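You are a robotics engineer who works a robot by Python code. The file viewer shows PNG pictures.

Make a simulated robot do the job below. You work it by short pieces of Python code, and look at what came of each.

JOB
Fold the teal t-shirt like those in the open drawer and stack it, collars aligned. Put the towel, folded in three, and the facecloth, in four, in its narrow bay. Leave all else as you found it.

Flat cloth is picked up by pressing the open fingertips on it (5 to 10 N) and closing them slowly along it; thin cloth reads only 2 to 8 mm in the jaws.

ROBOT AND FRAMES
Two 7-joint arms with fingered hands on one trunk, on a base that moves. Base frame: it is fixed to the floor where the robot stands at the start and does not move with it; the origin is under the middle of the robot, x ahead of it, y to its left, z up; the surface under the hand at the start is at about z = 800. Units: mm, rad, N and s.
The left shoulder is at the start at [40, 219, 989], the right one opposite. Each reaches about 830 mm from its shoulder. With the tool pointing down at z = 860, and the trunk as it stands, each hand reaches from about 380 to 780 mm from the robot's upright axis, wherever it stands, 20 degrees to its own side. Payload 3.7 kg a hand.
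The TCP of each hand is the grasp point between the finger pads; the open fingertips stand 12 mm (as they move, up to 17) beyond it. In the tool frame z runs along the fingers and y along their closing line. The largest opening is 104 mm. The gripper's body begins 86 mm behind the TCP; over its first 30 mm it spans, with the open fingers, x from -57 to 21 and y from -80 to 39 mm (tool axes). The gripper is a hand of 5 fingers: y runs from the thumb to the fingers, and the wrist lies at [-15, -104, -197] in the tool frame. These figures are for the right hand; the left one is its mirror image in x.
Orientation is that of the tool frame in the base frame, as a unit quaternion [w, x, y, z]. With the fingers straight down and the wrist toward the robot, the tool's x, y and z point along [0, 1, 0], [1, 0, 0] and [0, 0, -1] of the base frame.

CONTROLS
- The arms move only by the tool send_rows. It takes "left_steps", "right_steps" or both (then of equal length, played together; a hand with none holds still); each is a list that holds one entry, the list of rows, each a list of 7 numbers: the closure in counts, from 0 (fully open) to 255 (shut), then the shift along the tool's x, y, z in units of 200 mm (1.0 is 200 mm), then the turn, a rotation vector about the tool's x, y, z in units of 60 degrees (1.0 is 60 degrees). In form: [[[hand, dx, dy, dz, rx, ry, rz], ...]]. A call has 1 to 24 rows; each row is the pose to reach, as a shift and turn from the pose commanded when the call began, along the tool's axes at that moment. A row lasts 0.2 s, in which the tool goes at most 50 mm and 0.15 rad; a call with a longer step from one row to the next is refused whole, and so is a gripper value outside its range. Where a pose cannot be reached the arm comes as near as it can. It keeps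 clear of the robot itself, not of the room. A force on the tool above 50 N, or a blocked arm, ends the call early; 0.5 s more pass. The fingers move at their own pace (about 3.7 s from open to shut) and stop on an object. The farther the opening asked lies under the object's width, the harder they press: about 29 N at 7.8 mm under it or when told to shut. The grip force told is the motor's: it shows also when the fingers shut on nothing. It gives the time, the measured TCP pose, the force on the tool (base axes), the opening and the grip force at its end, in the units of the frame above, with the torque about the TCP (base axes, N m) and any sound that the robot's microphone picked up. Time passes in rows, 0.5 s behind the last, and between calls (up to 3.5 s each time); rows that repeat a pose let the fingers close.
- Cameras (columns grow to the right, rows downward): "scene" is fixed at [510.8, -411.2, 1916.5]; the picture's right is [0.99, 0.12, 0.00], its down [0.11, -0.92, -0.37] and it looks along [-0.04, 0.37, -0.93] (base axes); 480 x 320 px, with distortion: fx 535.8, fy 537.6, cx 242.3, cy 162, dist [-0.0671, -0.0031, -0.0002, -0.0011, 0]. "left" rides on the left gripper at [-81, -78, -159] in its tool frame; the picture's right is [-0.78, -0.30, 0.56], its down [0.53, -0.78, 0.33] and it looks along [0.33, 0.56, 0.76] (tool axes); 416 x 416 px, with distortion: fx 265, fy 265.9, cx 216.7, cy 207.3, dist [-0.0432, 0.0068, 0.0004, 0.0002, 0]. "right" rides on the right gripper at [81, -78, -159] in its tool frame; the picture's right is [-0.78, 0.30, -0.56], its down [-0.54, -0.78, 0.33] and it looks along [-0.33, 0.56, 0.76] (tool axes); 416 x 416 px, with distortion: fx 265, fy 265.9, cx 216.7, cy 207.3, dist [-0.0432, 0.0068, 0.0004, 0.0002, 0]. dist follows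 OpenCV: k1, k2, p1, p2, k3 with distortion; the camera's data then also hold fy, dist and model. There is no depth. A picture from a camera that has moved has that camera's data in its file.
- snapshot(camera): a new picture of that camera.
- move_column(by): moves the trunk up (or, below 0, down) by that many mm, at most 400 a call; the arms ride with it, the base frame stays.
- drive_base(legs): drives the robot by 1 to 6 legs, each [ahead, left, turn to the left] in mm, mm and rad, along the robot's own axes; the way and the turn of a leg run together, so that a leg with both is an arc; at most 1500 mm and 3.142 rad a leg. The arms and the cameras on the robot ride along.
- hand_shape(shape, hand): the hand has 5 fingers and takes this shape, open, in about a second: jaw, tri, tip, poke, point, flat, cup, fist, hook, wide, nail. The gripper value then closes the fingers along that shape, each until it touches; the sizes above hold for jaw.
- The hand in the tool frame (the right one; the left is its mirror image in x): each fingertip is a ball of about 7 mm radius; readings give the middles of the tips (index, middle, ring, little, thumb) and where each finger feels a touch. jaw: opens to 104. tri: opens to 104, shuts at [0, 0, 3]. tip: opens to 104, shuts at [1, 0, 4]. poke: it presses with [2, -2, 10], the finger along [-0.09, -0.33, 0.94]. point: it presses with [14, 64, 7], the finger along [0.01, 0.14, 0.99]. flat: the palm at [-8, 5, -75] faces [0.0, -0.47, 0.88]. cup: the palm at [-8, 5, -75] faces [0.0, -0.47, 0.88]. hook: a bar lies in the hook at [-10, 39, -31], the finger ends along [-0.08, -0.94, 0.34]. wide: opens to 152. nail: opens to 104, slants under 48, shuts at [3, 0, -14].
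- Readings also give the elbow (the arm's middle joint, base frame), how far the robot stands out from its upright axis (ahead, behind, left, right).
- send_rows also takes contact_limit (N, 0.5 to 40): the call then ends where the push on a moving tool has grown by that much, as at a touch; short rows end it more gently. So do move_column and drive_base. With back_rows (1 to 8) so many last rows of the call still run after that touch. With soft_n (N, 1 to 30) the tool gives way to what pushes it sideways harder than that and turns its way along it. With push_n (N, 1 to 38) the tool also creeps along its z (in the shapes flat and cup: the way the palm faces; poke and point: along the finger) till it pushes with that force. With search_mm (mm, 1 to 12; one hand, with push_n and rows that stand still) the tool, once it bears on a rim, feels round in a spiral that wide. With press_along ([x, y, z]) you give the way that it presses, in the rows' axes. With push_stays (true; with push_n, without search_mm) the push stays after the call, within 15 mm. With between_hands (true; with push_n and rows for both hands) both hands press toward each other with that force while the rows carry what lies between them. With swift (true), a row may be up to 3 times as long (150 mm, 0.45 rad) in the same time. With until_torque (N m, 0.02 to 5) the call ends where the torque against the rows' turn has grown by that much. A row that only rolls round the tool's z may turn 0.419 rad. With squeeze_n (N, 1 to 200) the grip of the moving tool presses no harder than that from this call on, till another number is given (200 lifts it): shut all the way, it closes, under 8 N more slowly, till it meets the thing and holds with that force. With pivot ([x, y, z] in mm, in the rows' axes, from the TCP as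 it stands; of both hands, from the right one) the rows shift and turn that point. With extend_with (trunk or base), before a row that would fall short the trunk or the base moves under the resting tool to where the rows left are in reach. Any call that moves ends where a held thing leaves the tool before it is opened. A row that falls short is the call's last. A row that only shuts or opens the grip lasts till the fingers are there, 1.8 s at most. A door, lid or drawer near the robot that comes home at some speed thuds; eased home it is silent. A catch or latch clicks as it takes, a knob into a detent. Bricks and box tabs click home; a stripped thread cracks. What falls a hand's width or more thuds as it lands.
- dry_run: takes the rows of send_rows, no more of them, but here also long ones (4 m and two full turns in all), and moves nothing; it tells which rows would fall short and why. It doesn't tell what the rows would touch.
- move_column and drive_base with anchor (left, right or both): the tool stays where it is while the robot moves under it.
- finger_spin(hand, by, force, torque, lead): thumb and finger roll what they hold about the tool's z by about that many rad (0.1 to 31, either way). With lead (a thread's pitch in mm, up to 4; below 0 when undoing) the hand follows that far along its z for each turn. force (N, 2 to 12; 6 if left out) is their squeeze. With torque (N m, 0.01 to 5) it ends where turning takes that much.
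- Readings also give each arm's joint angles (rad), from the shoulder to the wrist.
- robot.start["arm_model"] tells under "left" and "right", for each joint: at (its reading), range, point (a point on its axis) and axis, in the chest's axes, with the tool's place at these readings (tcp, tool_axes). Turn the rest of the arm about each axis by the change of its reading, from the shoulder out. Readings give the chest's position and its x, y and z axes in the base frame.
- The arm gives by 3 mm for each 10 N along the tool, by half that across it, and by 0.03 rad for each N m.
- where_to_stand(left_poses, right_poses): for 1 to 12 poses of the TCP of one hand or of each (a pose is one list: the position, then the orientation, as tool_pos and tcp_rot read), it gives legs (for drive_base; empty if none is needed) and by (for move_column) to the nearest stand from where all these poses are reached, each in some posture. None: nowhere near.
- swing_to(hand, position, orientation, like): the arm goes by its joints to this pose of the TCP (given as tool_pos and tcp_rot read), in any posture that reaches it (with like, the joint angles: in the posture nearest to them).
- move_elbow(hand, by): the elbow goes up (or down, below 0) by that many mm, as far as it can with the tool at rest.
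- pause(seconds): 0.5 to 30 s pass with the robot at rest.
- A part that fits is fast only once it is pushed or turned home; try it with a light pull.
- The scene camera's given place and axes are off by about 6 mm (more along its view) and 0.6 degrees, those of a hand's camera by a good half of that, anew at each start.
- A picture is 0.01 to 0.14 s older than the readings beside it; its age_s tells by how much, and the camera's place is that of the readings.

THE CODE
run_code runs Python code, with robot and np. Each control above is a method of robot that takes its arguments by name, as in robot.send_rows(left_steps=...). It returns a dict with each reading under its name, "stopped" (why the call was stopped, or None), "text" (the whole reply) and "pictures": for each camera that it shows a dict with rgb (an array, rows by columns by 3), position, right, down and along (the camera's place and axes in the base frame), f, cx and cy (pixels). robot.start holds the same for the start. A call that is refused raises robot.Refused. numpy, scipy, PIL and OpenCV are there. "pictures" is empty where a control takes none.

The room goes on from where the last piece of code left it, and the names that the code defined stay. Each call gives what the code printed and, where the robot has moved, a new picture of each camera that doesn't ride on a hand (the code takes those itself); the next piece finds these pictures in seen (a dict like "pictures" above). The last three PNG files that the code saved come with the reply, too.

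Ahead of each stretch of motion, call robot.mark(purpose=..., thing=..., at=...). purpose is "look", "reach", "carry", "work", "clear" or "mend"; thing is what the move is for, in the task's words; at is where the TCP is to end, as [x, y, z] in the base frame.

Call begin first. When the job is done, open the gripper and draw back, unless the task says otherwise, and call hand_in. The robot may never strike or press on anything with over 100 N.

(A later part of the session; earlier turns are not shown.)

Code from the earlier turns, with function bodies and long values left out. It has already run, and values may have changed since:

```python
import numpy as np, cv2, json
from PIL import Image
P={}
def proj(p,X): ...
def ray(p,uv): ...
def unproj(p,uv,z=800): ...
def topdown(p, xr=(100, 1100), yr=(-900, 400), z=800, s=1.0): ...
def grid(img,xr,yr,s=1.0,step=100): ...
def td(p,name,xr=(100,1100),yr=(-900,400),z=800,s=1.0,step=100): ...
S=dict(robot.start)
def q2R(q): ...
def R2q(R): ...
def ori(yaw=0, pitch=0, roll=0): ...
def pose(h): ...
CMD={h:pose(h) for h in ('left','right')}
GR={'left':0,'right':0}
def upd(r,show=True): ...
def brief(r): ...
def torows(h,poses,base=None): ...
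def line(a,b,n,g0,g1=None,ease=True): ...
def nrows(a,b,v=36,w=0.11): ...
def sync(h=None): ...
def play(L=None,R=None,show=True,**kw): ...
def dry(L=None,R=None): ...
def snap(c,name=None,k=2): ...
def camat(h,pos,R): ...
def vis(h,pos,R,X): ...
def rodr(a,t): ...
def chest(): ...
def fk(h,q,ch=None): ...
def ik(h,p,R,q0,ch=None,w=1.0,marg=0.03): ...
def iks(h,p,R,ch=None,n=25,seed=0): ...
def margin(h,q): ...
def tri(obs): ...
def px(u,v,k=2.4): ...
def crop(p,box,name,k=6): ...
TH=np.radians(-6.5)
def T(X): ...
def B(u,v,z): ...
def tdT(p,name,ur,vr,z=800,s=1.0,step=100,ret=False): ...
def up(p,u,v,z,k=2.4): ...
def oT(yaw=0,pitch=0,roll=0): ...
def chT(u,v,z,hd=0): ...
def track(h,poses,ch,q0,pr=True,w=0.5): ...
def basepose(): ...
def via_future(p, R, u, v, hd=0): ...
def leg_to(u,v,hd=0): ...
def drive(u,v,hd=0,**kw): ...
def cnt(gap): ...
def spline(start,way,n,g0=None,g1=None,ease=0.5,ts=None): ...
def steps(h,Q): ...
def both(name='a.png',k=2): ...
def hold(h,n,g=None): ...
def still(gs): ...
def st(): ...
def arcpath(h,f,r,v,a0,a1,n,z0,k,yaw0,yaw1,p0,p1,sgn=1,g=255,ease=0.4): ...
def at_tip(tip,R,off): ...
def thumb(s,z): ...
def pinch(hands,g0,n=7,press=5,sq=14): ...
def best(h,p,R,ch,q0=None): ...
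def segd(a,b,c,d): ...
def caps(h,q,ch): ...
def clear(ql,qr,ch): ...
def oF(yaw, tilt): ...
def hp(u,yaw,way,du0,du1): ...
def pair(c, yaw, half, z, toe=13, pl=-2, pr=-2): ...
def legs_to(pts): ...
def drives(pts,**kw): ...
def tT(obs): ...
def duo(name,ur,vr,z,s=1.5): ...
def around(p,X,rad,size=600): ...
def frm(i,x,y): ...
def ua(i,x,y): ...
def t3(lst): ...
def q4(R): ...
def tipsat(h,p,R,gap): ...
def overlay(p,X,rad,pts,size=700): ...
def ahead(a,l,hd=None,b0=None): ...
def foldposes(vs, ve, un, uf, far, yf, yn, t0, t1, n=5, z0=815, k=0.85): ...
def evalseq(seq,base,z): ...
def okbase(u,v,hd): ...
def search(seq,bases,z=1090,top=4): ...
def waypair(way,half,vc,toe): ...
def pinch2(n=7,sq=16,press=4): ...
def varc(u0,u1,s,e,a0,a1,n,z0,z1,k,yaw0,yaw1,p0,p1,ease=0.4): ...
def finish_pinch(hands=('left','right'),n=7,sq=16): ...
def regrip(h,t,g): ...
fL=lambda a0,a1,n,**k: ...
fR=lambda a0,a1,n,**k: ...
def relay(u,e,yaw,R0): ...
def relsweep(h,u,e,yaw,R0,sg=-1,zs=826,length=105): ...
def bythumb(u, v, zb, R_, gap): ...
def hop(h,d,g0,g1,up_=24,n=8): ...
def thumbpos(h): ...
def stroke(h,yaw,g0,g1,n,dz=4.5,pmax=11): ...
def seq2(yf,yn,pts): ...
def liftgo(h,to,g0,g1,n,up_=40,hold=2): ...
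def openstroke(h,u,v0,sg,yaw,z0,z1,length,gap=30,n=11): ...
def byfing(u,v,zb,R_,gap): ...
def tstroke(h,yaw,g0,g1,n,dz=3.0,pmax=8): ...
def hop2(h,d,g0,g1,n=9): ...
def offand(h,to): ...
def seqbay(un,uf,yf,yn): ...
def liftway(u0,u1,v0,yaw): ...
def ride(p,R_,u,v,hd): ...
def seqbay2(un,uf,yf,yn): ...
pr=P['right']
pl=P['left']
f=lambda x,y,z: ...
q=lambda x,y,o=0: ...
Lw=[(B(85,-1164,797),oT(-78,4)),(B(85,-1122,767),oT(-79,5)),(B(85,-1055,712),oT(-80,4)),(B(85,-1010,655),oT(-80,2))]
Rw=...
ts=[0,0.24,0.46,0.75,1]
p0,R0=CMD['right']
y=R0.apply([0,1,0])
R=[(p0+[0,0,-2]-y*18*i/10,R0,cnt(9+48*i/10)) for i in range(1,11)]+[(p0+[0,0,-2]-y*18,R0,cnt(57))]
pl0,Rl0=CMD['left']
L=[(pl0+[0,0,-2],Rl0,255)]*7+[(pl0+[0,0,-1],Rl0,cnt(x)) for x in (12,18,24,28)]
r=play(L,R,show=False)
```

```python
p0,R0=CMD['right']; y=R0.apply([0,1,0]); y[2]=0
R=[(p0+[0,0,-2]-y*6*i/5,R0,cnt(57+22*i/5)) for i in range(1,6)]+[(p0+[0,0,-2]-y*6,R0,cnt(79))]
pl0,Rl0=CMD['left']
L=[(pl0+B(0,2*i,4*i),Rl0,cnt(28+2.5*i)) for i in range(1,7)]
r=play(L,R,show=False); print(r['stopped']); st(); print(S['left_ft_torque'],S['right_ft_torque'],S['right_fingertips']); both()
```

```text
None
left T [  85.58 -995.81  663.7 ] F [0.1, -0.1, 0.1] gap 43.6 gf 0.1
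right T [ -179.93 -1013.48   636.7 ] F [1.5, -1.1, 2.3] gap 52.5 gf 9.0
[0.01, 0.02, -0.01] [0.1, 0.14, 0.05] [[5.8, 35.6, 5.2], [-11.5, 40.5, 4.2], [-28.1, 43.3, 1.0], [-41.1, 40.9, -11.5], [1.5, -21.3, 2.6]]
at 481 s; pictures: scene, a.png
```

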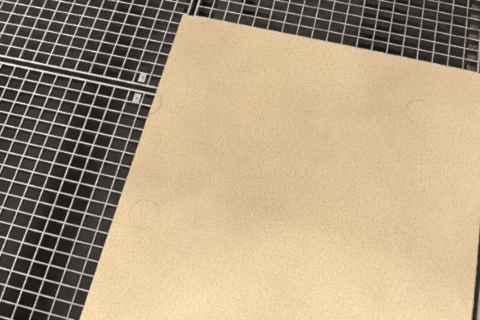

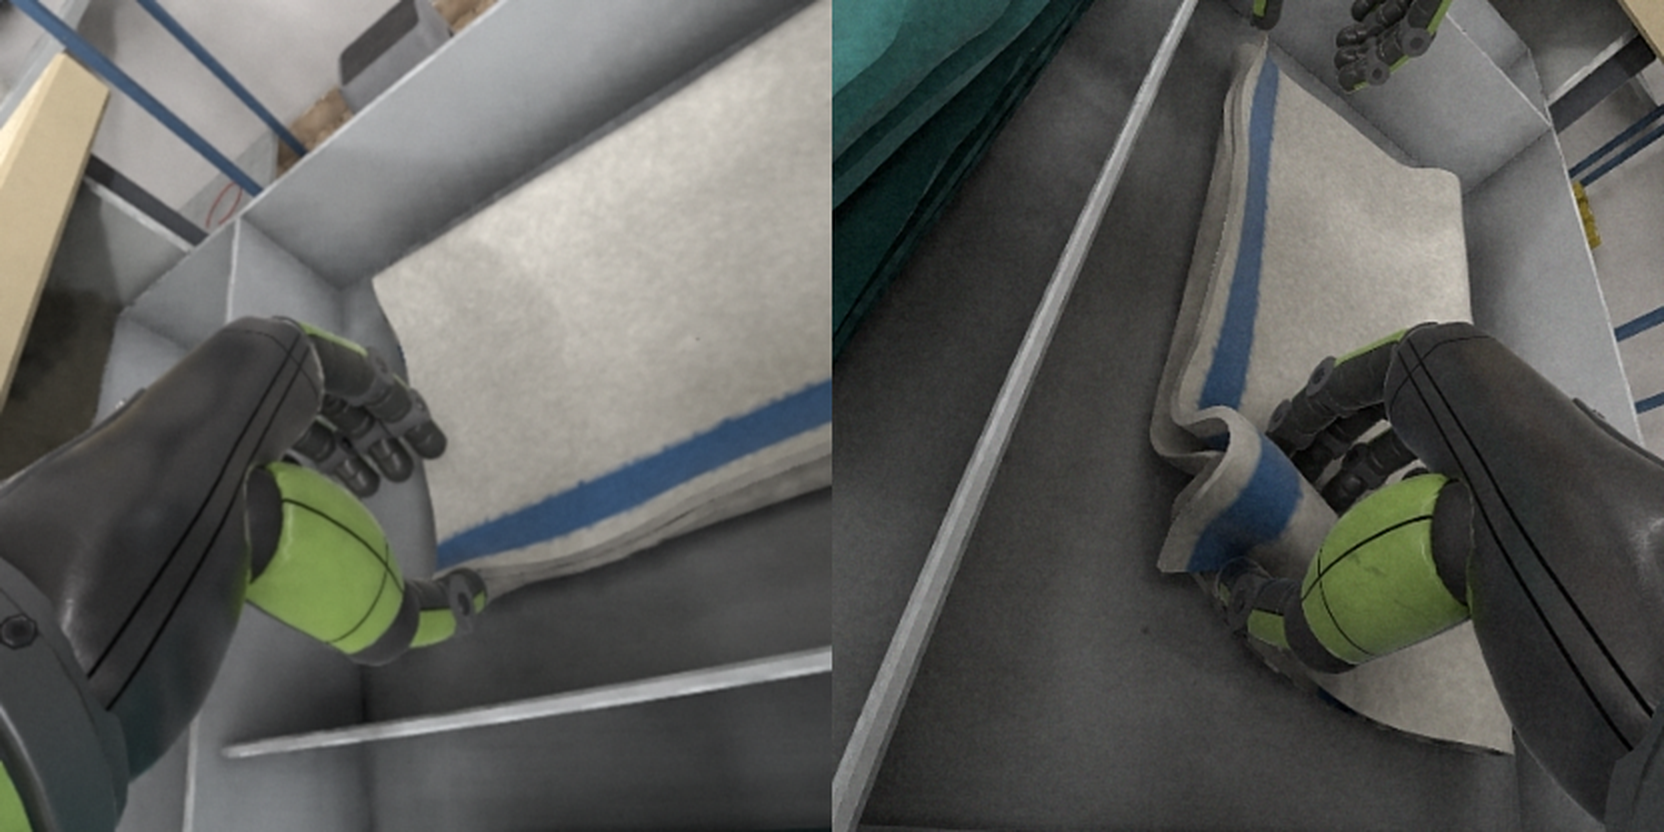

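```python
p0,R0=CMD['right']; pl0,Rl0=CMD['left']
R=[(p0+B(2,0,-0.5),R0,0)]*3
L=line((pl0,Rl0),(B(82,-1005,720),Rl0),3,GR['left'])
r=play(L,R,show=False); print(r['stopped']); st(); print(S['right_ft_torque'],S['right_fingertips']); both()
```

```text
None
left T [   82.38 -1004.83   720.3 ] F [0.3, -0.1, 0.4] gap 43.6 gf 0.0
right T [ -178.27 -1013.9    635.5 ] F [0.8, -0.8, 1.6] gap 95.7 gf 0.0
[0.11, 0.12, 0.06] [[5.7, 56.0, 4.5], [-11.0, 65.1, 2.4], [-27.1, 58.5, 0.2], [-42.8, 56.8, -19.8], [1.1, -59.5, 1.1]]
at 483 s; pictures: scene, a.png
```

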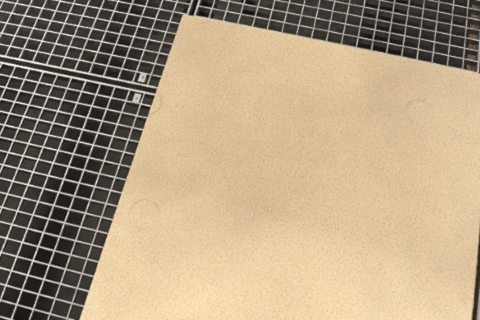

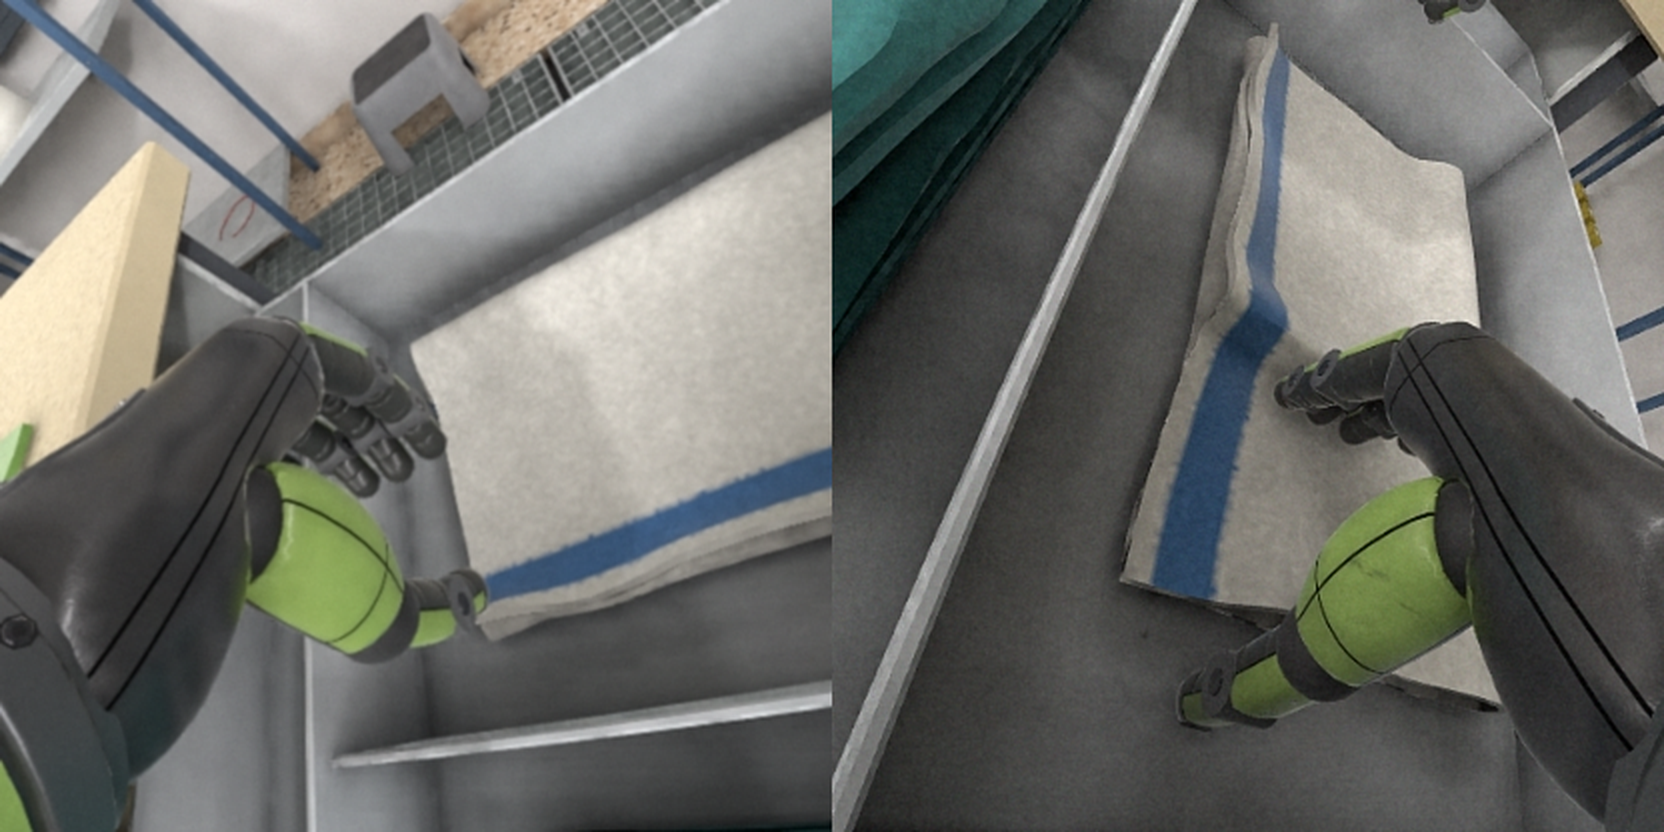

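```python
print(np.round(up(P['right'],290,578,635,2)),np.round(up(P['right'],665,708,632,2)),np.round(up(P['right'],440,25,640,2)),np.round(up(P['right'],628,168,640,2)))
p0,R0=CMD['right']; ft=p0+R0.apply([0,59,4]); R=[]
for i in range(1,7):
    Rn=oT(-11,2-9*min(1,i/3)); R.append((ft+B(-24*i/6,2*i/6,-1.2)-Rn.apply([0,59,4]),Rn,0))
e=R[-1]; R+=line(e[:2],(e[0]+B(15,0,120),oT(-12,-2)),6,0)
L=line(CMD['left'],(B(60,-1020,830),oT(-70,0)),12,GR['left'])
r=dry(L,R)
if 'every row' in r['text']:
    r=play(L,R,show=False); print(r['stopped']); st(); both(); duo('b.png',(-300,200),(-1220,-900),632,s=2)
```

```text
[-212. -970.  635.] [ -225. -1153.   632.] [ 132. -970.  640.] [  159. -1154.   640.]
every row is in reach
left fingertips at the last pose, as now bent (base frame): [[-56.0, -1049.0, 826.0], [-39.0, -1044.0, 826.0], [-24.0, -1042.0, 830.0], [-9.0, -1040.0, 842.0], [-64.0, -990.0, 826.0]]
right fingertips at the last pose, as now bent (base frame): [[-242.0, -998.0, 759.0], [-248.0, -1014.0, 757.0], [-252.0, -1030.0, 761.0], [-259.0, -1044.0, 781.0], [-356.0, -965.0, 764.0]]
None
left T [   58.79 -1019.5    829.8 ] F [0.2, -0.1, 0.3] gap 43.6 gf 0.0
right T [ -187.12 -1012.19   762.6 ] F [0.6, -0.5, 0.7] gap 93.9 gf 0.0
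at 490 s; pictures: scene, a.png, b.png
```

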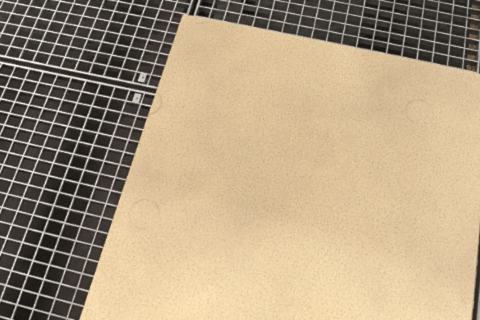

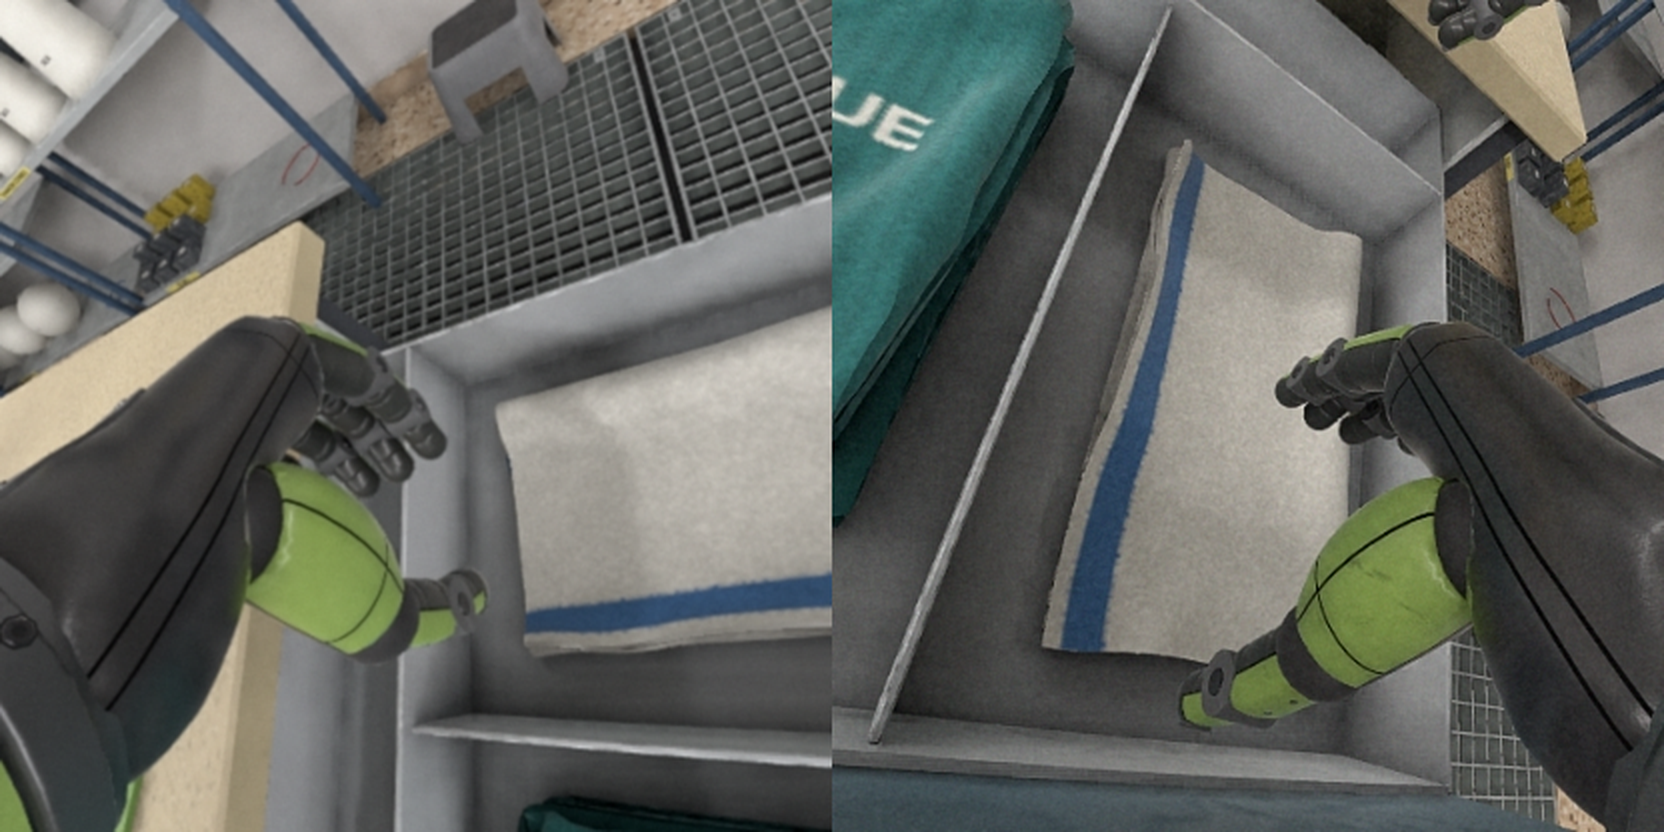

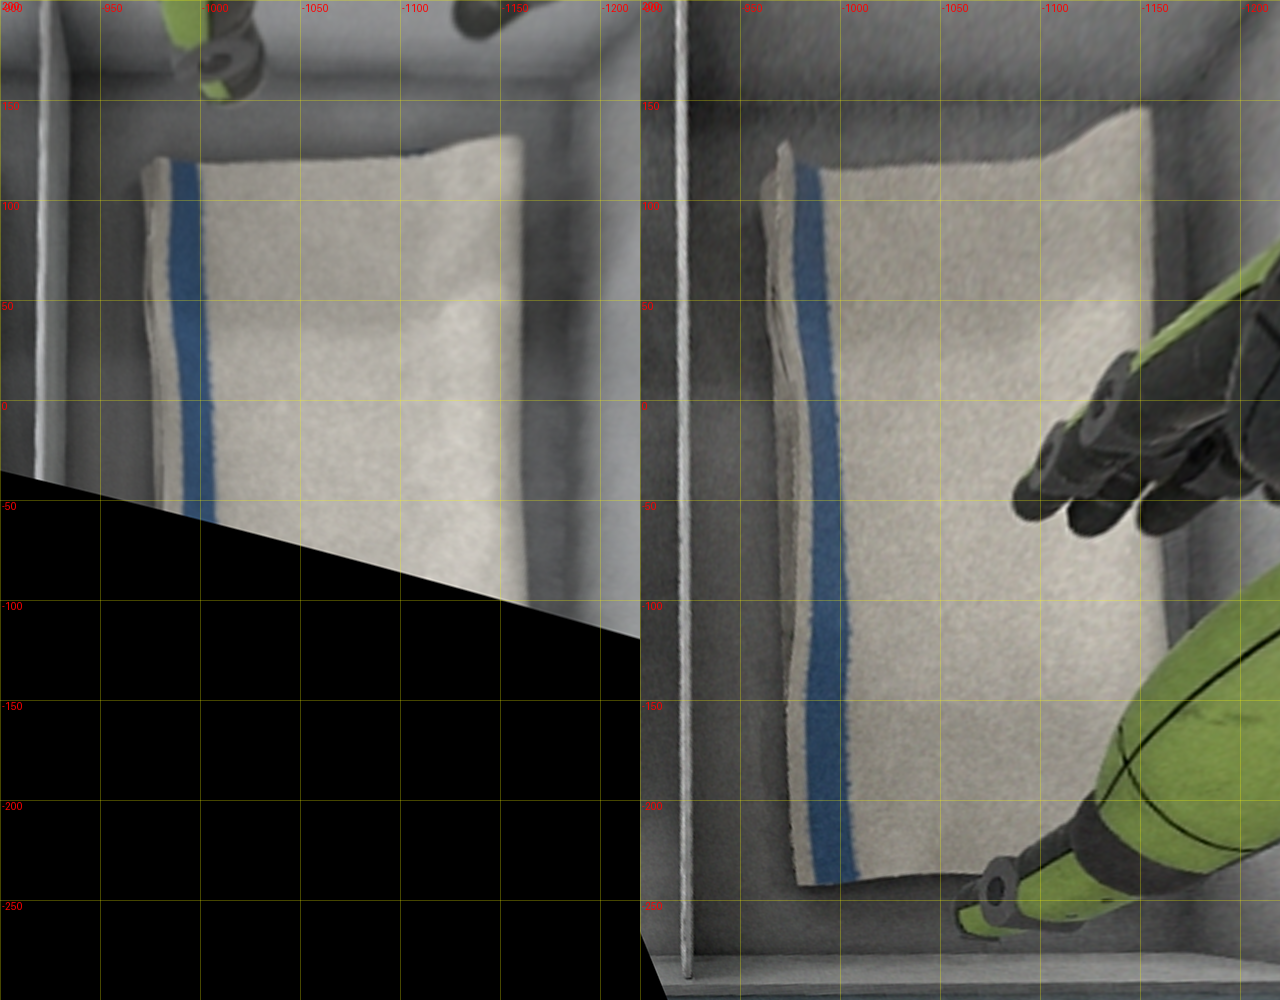

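```python
pL3,pR3=P['left'],P['right']
print('now L: posts',np.round(up(pL3,375,203,0,2)),np.round(up(pL3,383,122,0,2)),'stool',np.round(up(pL3,475,140,0,2)),np.round(up(pL3,555,98,0,2)))
print('high L: posts',np.round(up(pl,398,328,0,2)),np.round(up(pl,396,249,0,2)),'stool',np.round(up(pl,482,272,0,2)),np.round(up(pl,552,233,0,2)),'wall',np.round(up(pl,700,30,0,2)))
print('high R: far posts',np.round(up(pr,1360-832,138,0,2)),np.round(up(pr,1366-832,153,0,2)))
print('table corner',tT([(pL3,q(303,221)),(pR3,q(1552,2,832))]))
Image.fromarray(np.hstack([np.array(grid(tdT(p,None,(-800,1400),(-3000,-1000),z=0,s=0.35,ret=True),(-800,1400),(-3000,-1000),0.35,200)) for p in (pl,pr)])).save('b.png')
```

```text
now L: posts [  842. -2353.     0.] [  825. -2748.     0.] stool [  454. -2381.     0.] [  197. -2370.     0.]
high L: posts [  838. -2340.     0.] [  833. -2762.     0.] stool [  471. -2381.     0.] [  211. -2381.     0.] wall [ -415. -2887.     0.]
high R: far posts [ 2121. -2333.     0.] [ 2034. -2365.     0.]
table corner (array([   67.9 , -1087.1 ,   884.67]), [24.2, 24.2])
at 490 s; pictures: b.png
```

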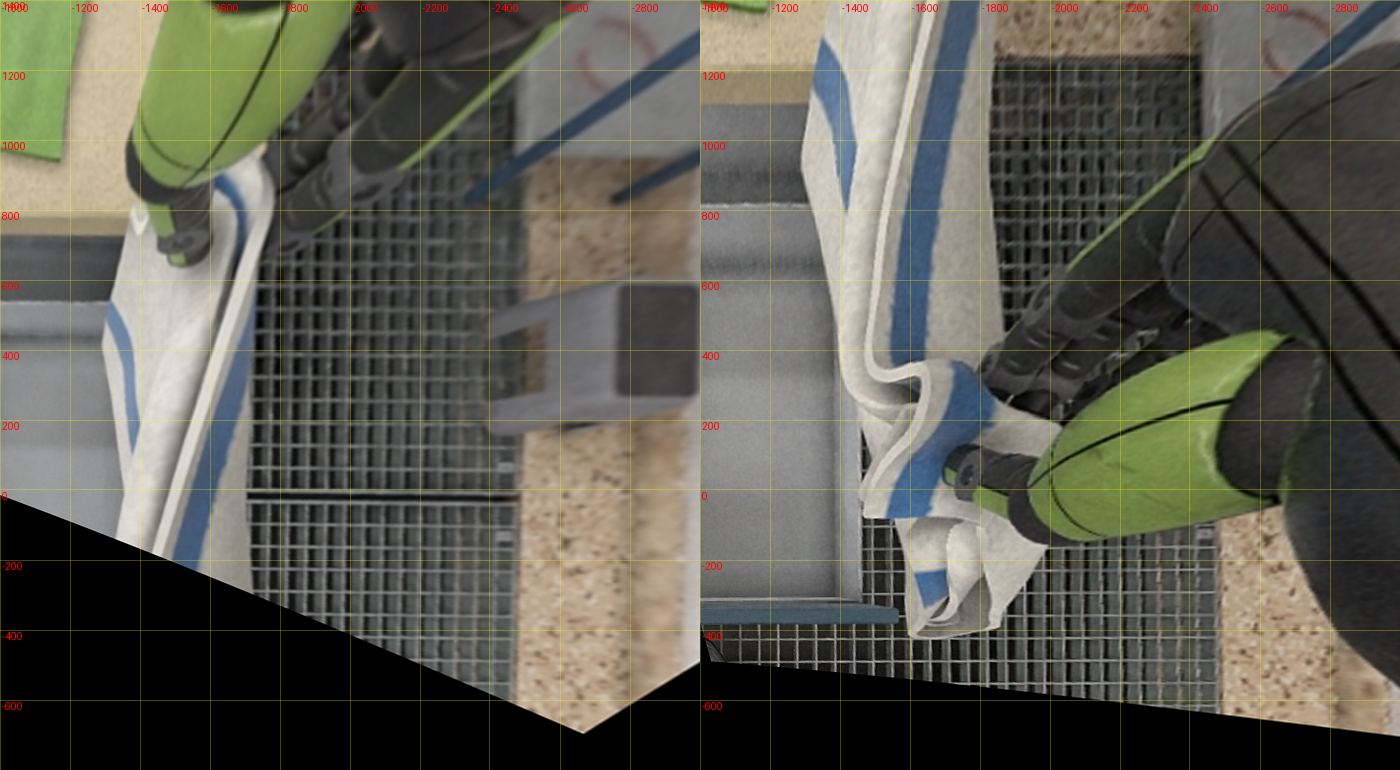

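```python
stF=(335,-1645,84); cF=(393,-954); g46=cnt(46)
hL,hR=pair((390,-985),84,110,965,9,2.5,2.5)
tLf,tRf=pair(cF,84,110,817,8,2.5,2.5)
print(evalseq([(hL,hR),(tLf,tRf)],stF,1088)[:3])
robot.mark(purpose='reach',thing='facecloth, at its middle line',at=[float(x) for x in tLf[0]])
r=upd(robot.move_column(by=125)); sync()
preL=via_future(*hL,*stF); preR=via_future(*hR,*stF); print(T(preL[0]),T(preR[0]))
L=line(CMD['left'],preL,12,GR['left'],g46); R=line(CMD['right'],preR,12,0,g46)
print(steps('left',L),steps('right',R)); r=dry(L,R)
if 'every row' in r['text']:
    r=play(L,R,show=False); print(r['stopped']); st()
    if not r['stopped']:
        r=drives([(-620,-1660,15)]); both()
```

```text
(0.0, 39, 187)
t 492.2 stopped: None base [-683.5, -821.6, -0.648] chest [-676.2, -822.3, 1088.0]
  left [-56.8, -1019.9, 952.9] z [-0.   -0.01 -1.  ] y [ 0.23 -0.97  0.01] F [0.0, -0.1, 0.4] gap 43.6 gf 0.1 elb [-197.9, -664.0, 1064.8]
  right [-300.4, -984.3, 887.2] z [-0.04  0.01 -1.  ] y [ 0.95 -0.32 -0.04] F [0.5, -0.9, 1.2] gap 93.9 gf 0.0 elb [-538.1, -1218.9, 1032.0]
[   46.99 -1124.07   965.  ] [  -65.1  -1313.38   965.  ]
(np.float64(11.2), 0.056) (np.float64(35.6), 0.019)
every row is in reach
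left fingertips at the last pose, as now bent (base frame): [[-65.0, -1147.0, 963.0], [-54.0, -1135.0, 963.0], [-41.0, -1124.0, 967.0], [-30.0, -1115.0, 980.0], [-102.0, -1100.0, 962.0]]
right fingertips at the last pose, as now bent (base frame): [[-159.0, -1320.0, 967.0], [-166.0, -1335.0, 965.0], [-173.0, -1351.0, 969.0], [-184.0, -1362.0, 987.0], [-265.0, -1269.0, 962.0]]
None
left T [   46.24 -1123.99   966.8 ] F [0.2, 0.1, 0.3] gap 46.4 gf 0.0
right T [  -64.87 -1313.99   966.2 ] F [0.7, -0.6, 0.8] gap 46.4 gf 0.1
legs [[  72.52 -784.46    0.8 ]]
t 500.1 stopped: None base [-794.8, -1564.5, 0.161] chest [-791.2, -1563.1, 1087.9]
  left [-163.8, -1339.1, 966.2] z [ 0.05 -0.   -1.  ] y [ 1.   -0.    0.05] F [0.2, 0.2, 0.5] gap 46.4 gf 0.1 elb [-519.0, -1174.0, 1081.2]
  right [-128.0, -1556.0, 965.7] z [ 0.04  0.02 -1.  ] y [0.95 0.31 0.05] F [0.9, -0.2, 0.7] gap 46.5 gf 0.1 elb [-407.9, -1829.0, 1076.0]
   ['cut short: leg 1']
base T [ -612.58 -1644.42     0.  ] 15.724620501606255
at 500 s; pictures: scene, a.png
```

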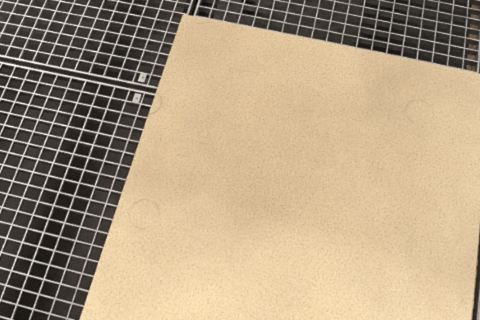

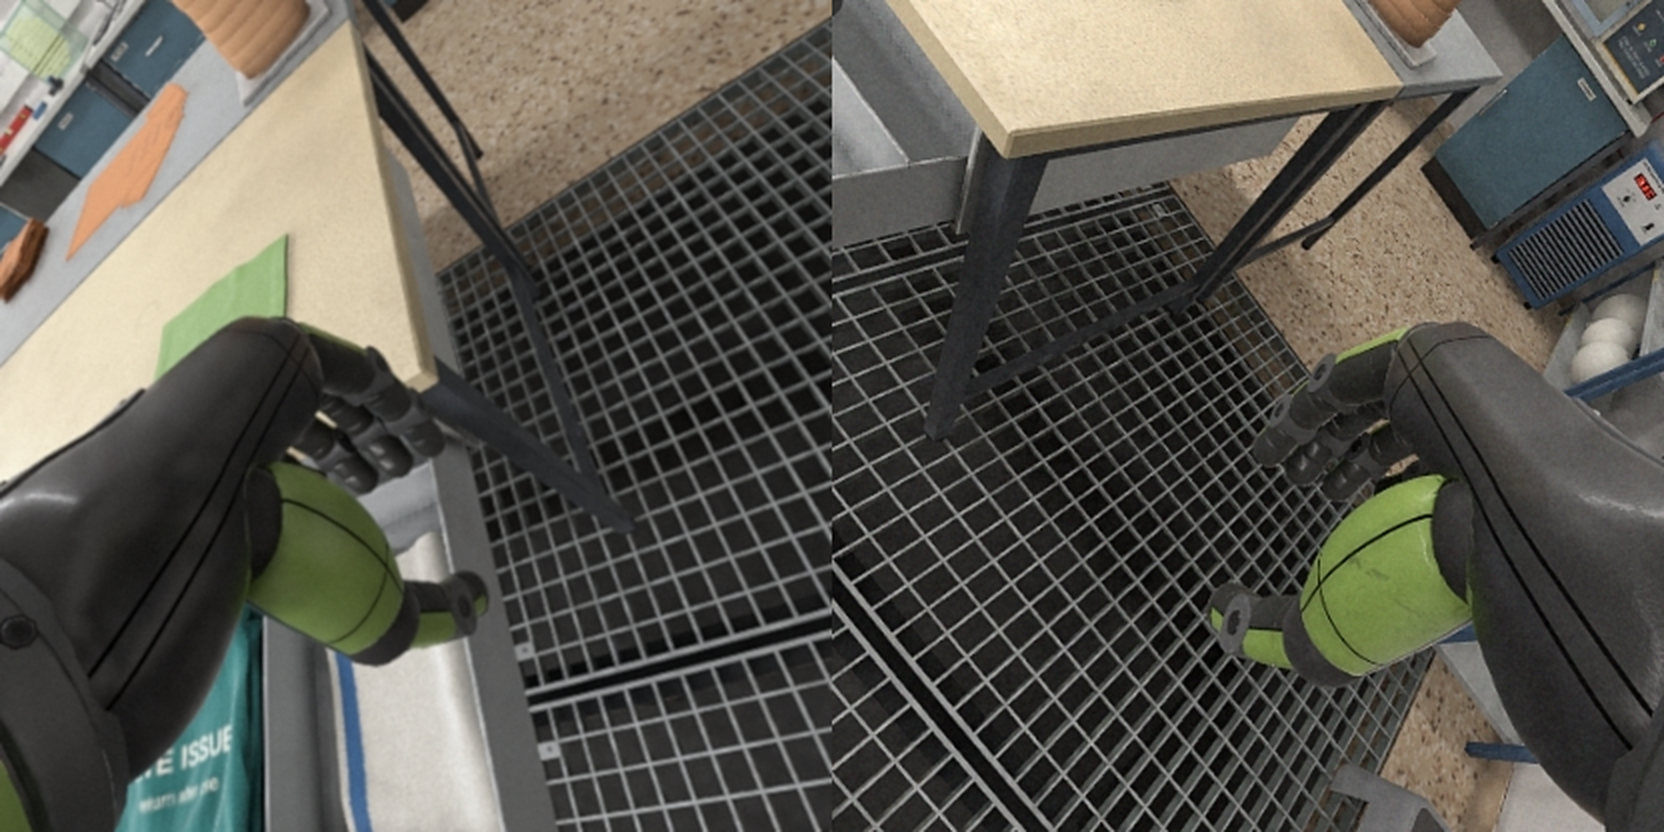

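```python
print(r['text'])
pl4,pr4=P['left'],P['right']
print('foot',tT([(pl4,q(630,528)),(pr4,q(938,438,832))]),'corner',tT([(pl4,q(424,374)),(pr4,q(1008,132,832))]))
print('rear foot',np.round(up(pr4,1178-832,315,0,2)),'stool',np.round(up(pr4,1345-832,775,350,2)),np.round(up(pr4,1345-832,775,0,2)))
```

```text
clock: 500.1
left_tool_pos: [-163.8, -1339.1, 966.2]
left_tcp_rot: [0.017, 0.708, 0.706, 0.017]
left_wrist_force: [0.2, 0.2, 0.5]
left_ft_torque: [-0.03, 0.05, -0.02]
left_finger_gap: 46.4
left_finger_force: 0.1
left_shape: jaw
left_fingertips: [[-6.5, 29.8, 4.3], [11.8, 29.8, 3.9], [26.4, 30.4, -0.2], [42.0, 33.3, -11.4], [0.9, -31.0, 3.2]]
left_joint angles: [1.524, 0.459, -1.239, 1.278, 1.03, -1.286, 0.632]
left_elbow: [-519.0, -1174.0, 1081.2]
right_tool_pos: [-128.0, -1556.0, 965.7]
right_tcp_rot: [0.013, 0.586, 0.81, 0.019]
right_wrist_force: [0.9, -0.2, 0.7]
right_ft_torque: [0.0, 0.18, 0.06]
right_finger_gap: 46.5
right_finger_force: 0.1
right_shape: jaw
right_fingertips: [[6.2, 30.1, 3.8], [-10.4, 30.4, 4.6], [-26.8, 31.6, 0.4], [-43.8, 33.2, -11.3], [0.1, -30.6, 2.8]]
right_joint angles: [1.506, 0.387, -1.206, 1.244, 0.981, -1.312, 0.651]
right_elbow: [-407.9, -1829.0, 1076.0]
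trunk travel left (down, up): [-326.0, 146.0]
robot x, y, heading: [-794.8, -1564.5, 0.161]
stands out: [730.0, 380.0, 420.0, 400.0]
chest position: [-791.2, -1563.1, 1087.9]
chest axes: [[0.9876, 0.157, -0.0032], [-0.157, 0.9876, -0.001], [0.003, 0.0015, 1.0]]
cut short: leg 1
foot (array([  258.51, -1222.13,   -49.43]), [7.6, 7.6]) corner (array([  166.68, -1283.43,   833.25]), [1.2, 1.2])
rear foot [  925. -1237.     0.] stool [  313. -2122.   350.] [  484. -2394.     0.]
at 500 s; pictures: none, as the robot has not moved
```

```python
r=drive(*stF); st(); both(); duo('b.png',(170,620),(-1200,-720),804,s=1.6)
```

```text
leg [ 648.06 -769.53    1.19]
t 505.5 stopped: None base [160.0, -1665.1, 1.365] chest [156.8, -1664.0, 1087.8]
  left [168.8, -997.9, 967.0] z [ 0.02  0.05 -1.  ] y [0.36 0.93 0.05] F [0.0, 0.4, 0.6] gap 46.4 gf 0.1 elb [-112.0, -1271.8, 1081.0]
  right [384.2, -1041.1, 965.9] z [ 0.    0.05 -1.  ] y [0.04 1.   0.05] F [0.3, 0.9, 0.8] gap 46.5 gf 0.1 elb [540.9, -1398.9, 1076.1]
   ['cut short: leg 1']
base T [  347.47 -1636.28     0.  ] 84.70873903535737
left T [ 280.68 -972.38  967.  ] F [0.0, 0.4, 0.6] gap 46.4 gf 0.1
right T [ 499.59 -990.91  965.9 ] F [0.3, 0.9, 0.8] gap 46.5 gf 0.1
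at 505 s; pictures: scene, a.png, b.png
```

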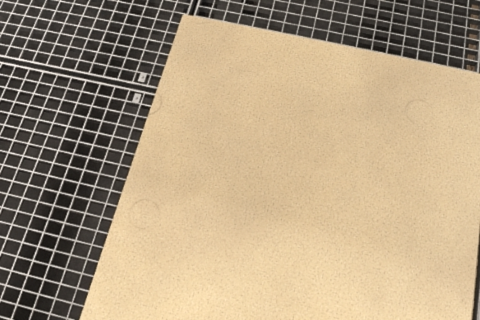

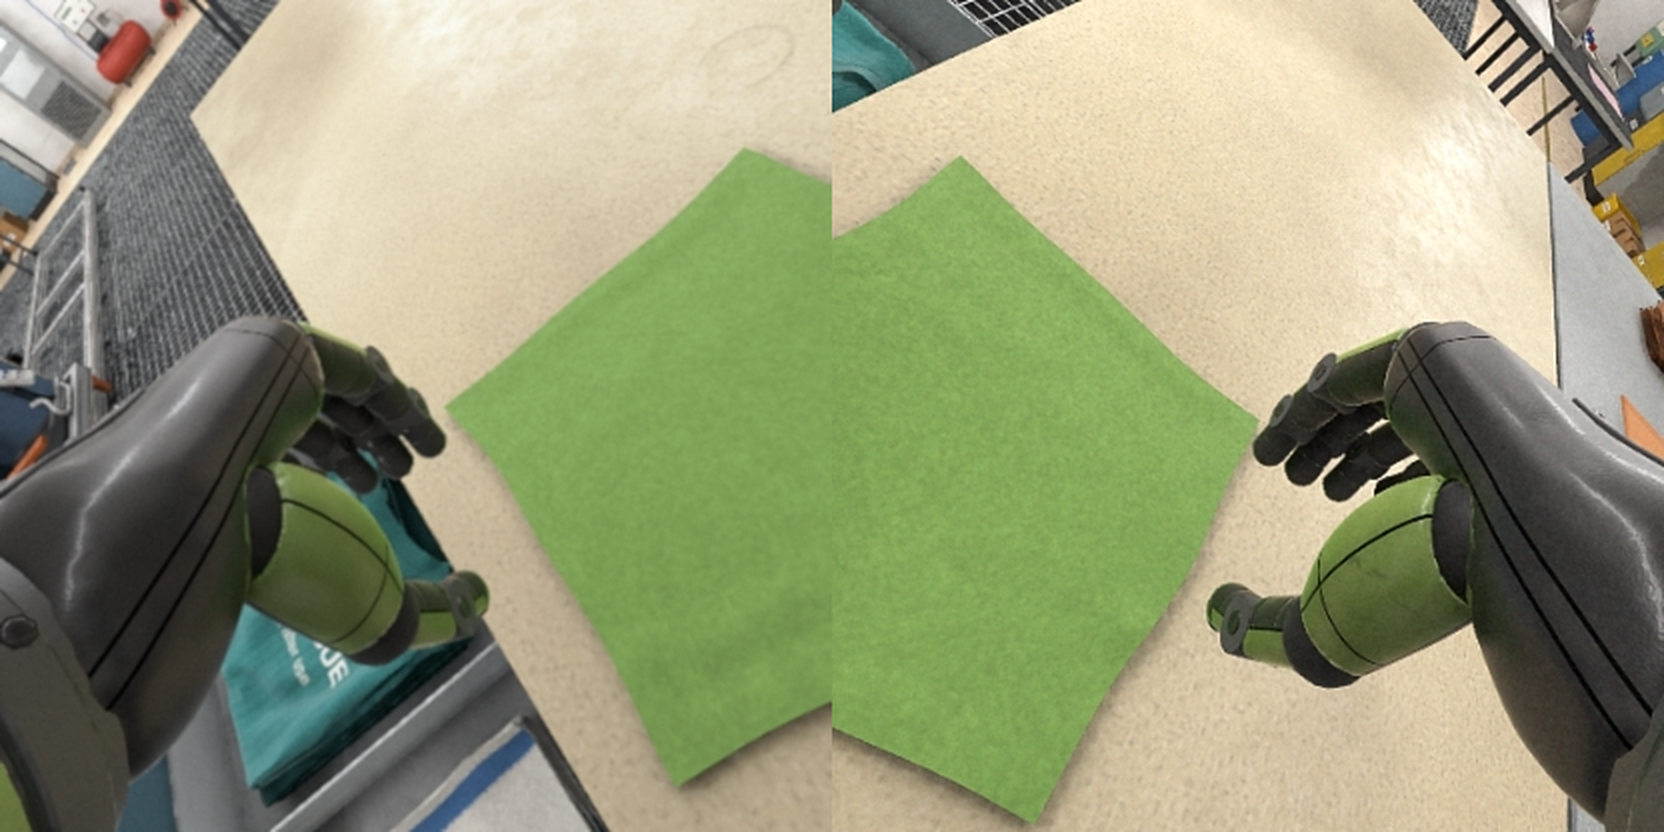

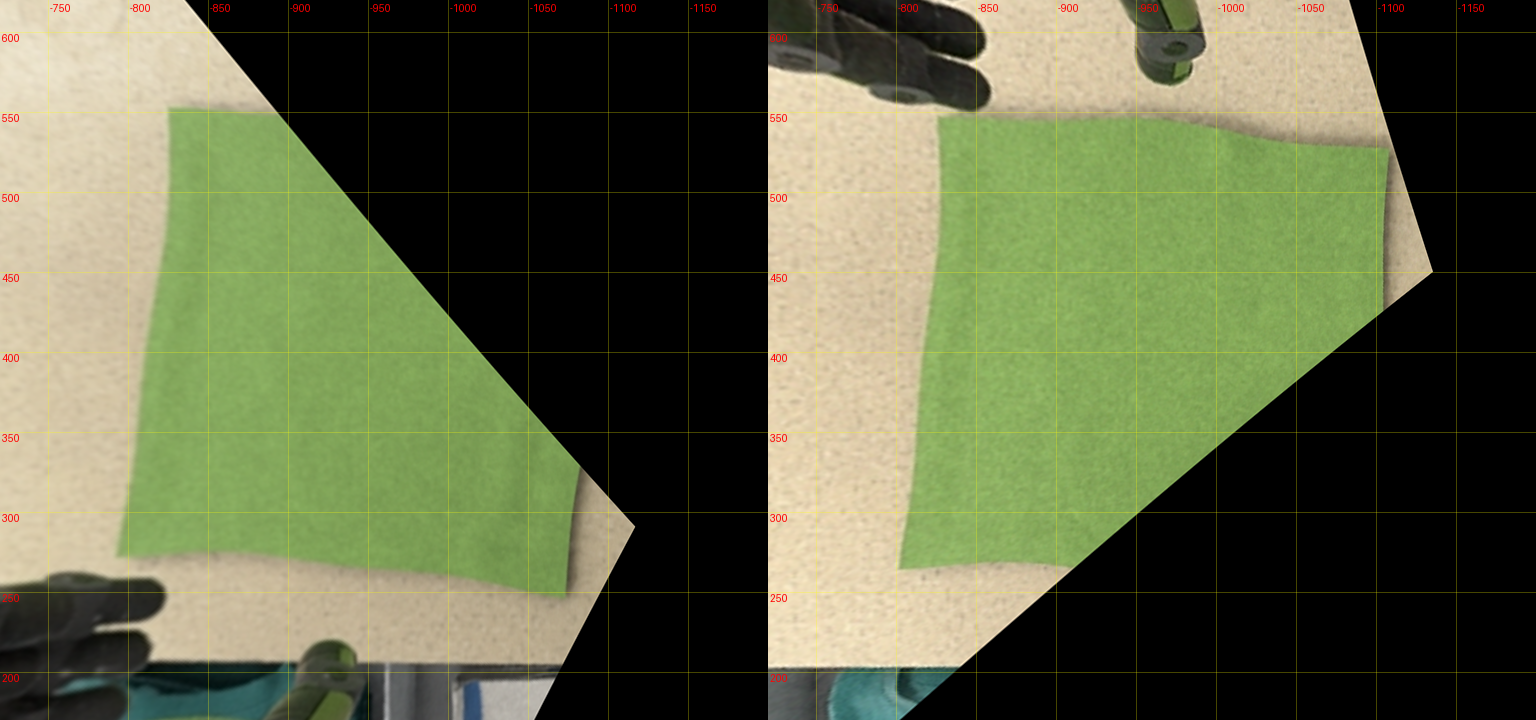

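```python
both()
st()
```

```text
left T [ 280.68 -972.38  967.  ] F [0.0, 0.4, 0.6] gap 46.4 gf 0.1
right T [ 499.59 -990.91  965.9 ] F [0.3, 0.9, 0.8] gap 46.5 gf 0.1
at 505 s; pictures: a.png
```

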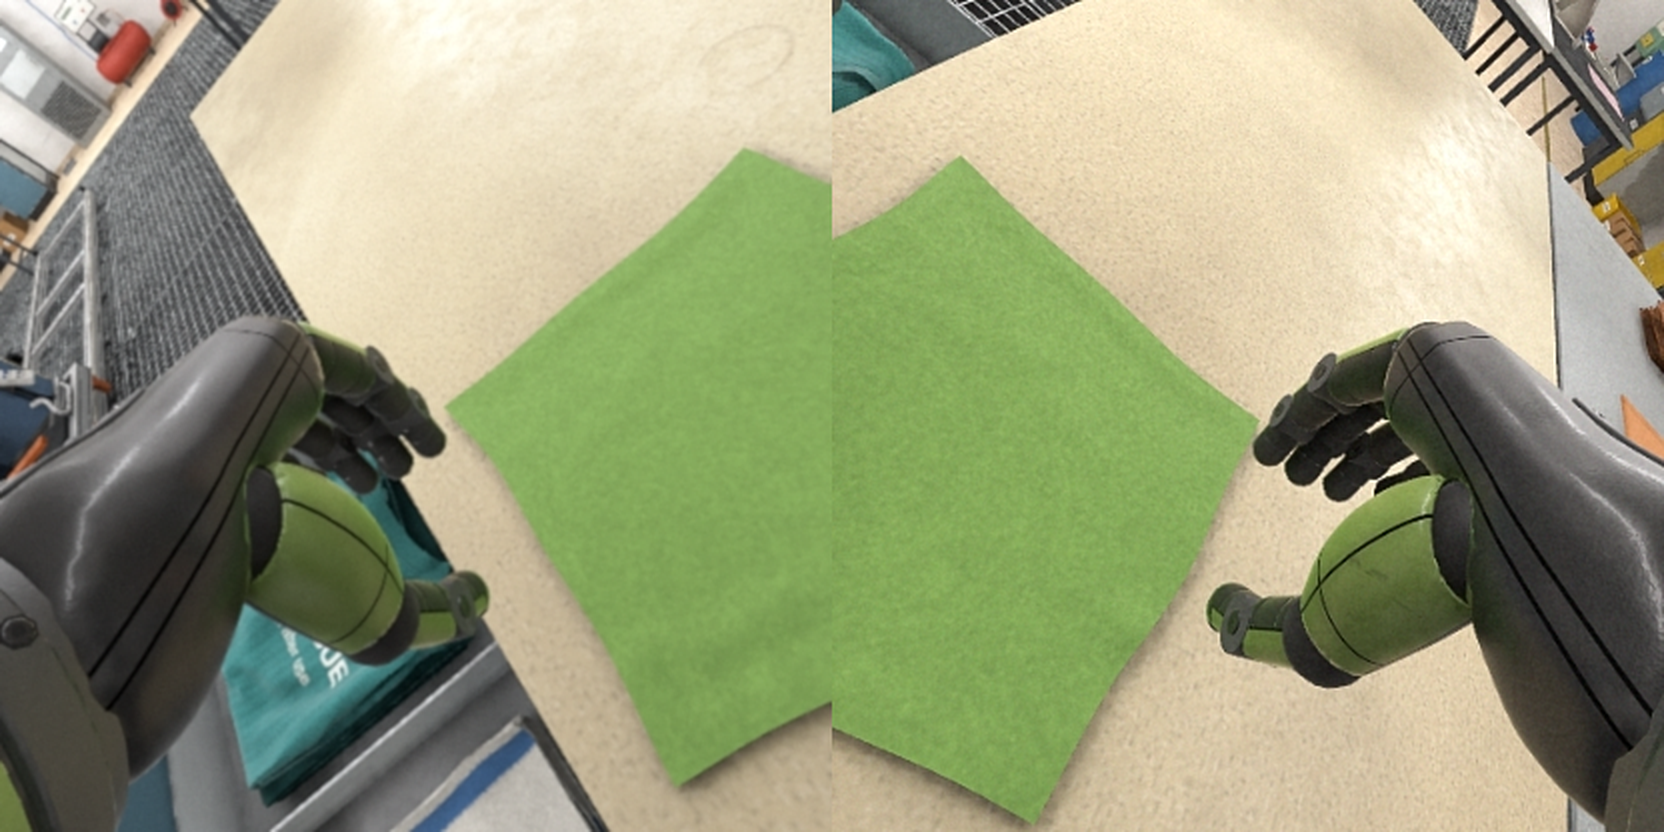

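```python
print(g46)
c0=np.array([404,-950.5]); yw=83.5
A=pair(c0,yw,106,818,8,2.5,2.5)
print([T(a[0]).round(1) for a in A])
hd_=np.array([np.cos(np.radians(yw)),np.sin(np.radians(yw))])
Up=pair(c0,yw,106,975,8,2.5,2.5)
Mid=pair(c0-hd_*90,yw,106,900,8,15,15)
End=pair(c0-hd_*170,yw,106,830,8,28,28)
b,h=basepose(); bs=(*T(b)[:2],np.degrees(h-TH)); print(bs)
print(evalseq([A,Up,Mid,End],bs,1088)[:3])
# fold 2 candidates with the left hand
Rpark=(B(640,-1150,1000),oT(93,2.5))
for yaw2 in (-6,5,15):
    for vv in (-1000,-1050):
        print(yaw2,vv,evalseq([((B(395,vv,822),oT(yaw2,2.5)),Rpark),((B(395,vv,980),oT(yaw2,2.5)),Rpark)],bs,1088)[:3])
L=line(CMD['left'],A[0],7,g46); R=line(CMD['right'],A[1],7,g46)
print(steps('left',L),steps('right',R)); r=dry(L,R)
Image.fromarray(np.hstack([overlay(P['left'],B(298,-937,803),150,tipsat('left',A[0][0]-[0,0,10],A[0][1],46))[0],overlay(P['right'],B(510,-963,803),150,tipsat('right',A[1][0]-[0,0,10],A[1][1],46))[0]])).save('b.png')
duo('c.png',(200,620),(-1160,-740),803,1.8)
```

```text
142.21153846153845
[array([ 298.7, -938.5,  818. ]), array([ 509.3, -962.5,  818. ])]
(np.float64(347.46616815319544), np.float64(-1636.2839826842205), np.float64(84.70873903535737))
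(0.0, 31, 120)
-6 -1000 (11.6, 235, 151)
-6 -1050 (0.0, 214, 162)
5 -1000 (0.0, 240, 156)
5 -1050 (0.0, 216, 169)
15 -1000 (0.0, 225, 163)
15 -1050 (0.0, 203, 179)
(np.float64(28.1), 0.001) (np.float64(27.6), 0.008)
every row is in reach
left fingertips at the last pose, as now bent (base frame): [[207.0, -940.0, 814.0], [191.0, -934.0, 814.0], [176.0, -928.0, 818.0], [163.0, -920.0, 831.0], [178.0, -994.0, 813.0]]
right fingertips at the last pose, as now bent (base frame): [[394.0, -983.0, 816.0], [410.0, -985.0, 816.0], [426.0, -985.0, 820.0], [443.0, -985.0, 832.0], [394.0, -1044.0, 814.0]]
at 505 s; pictures: scene, b.png, c.png
```

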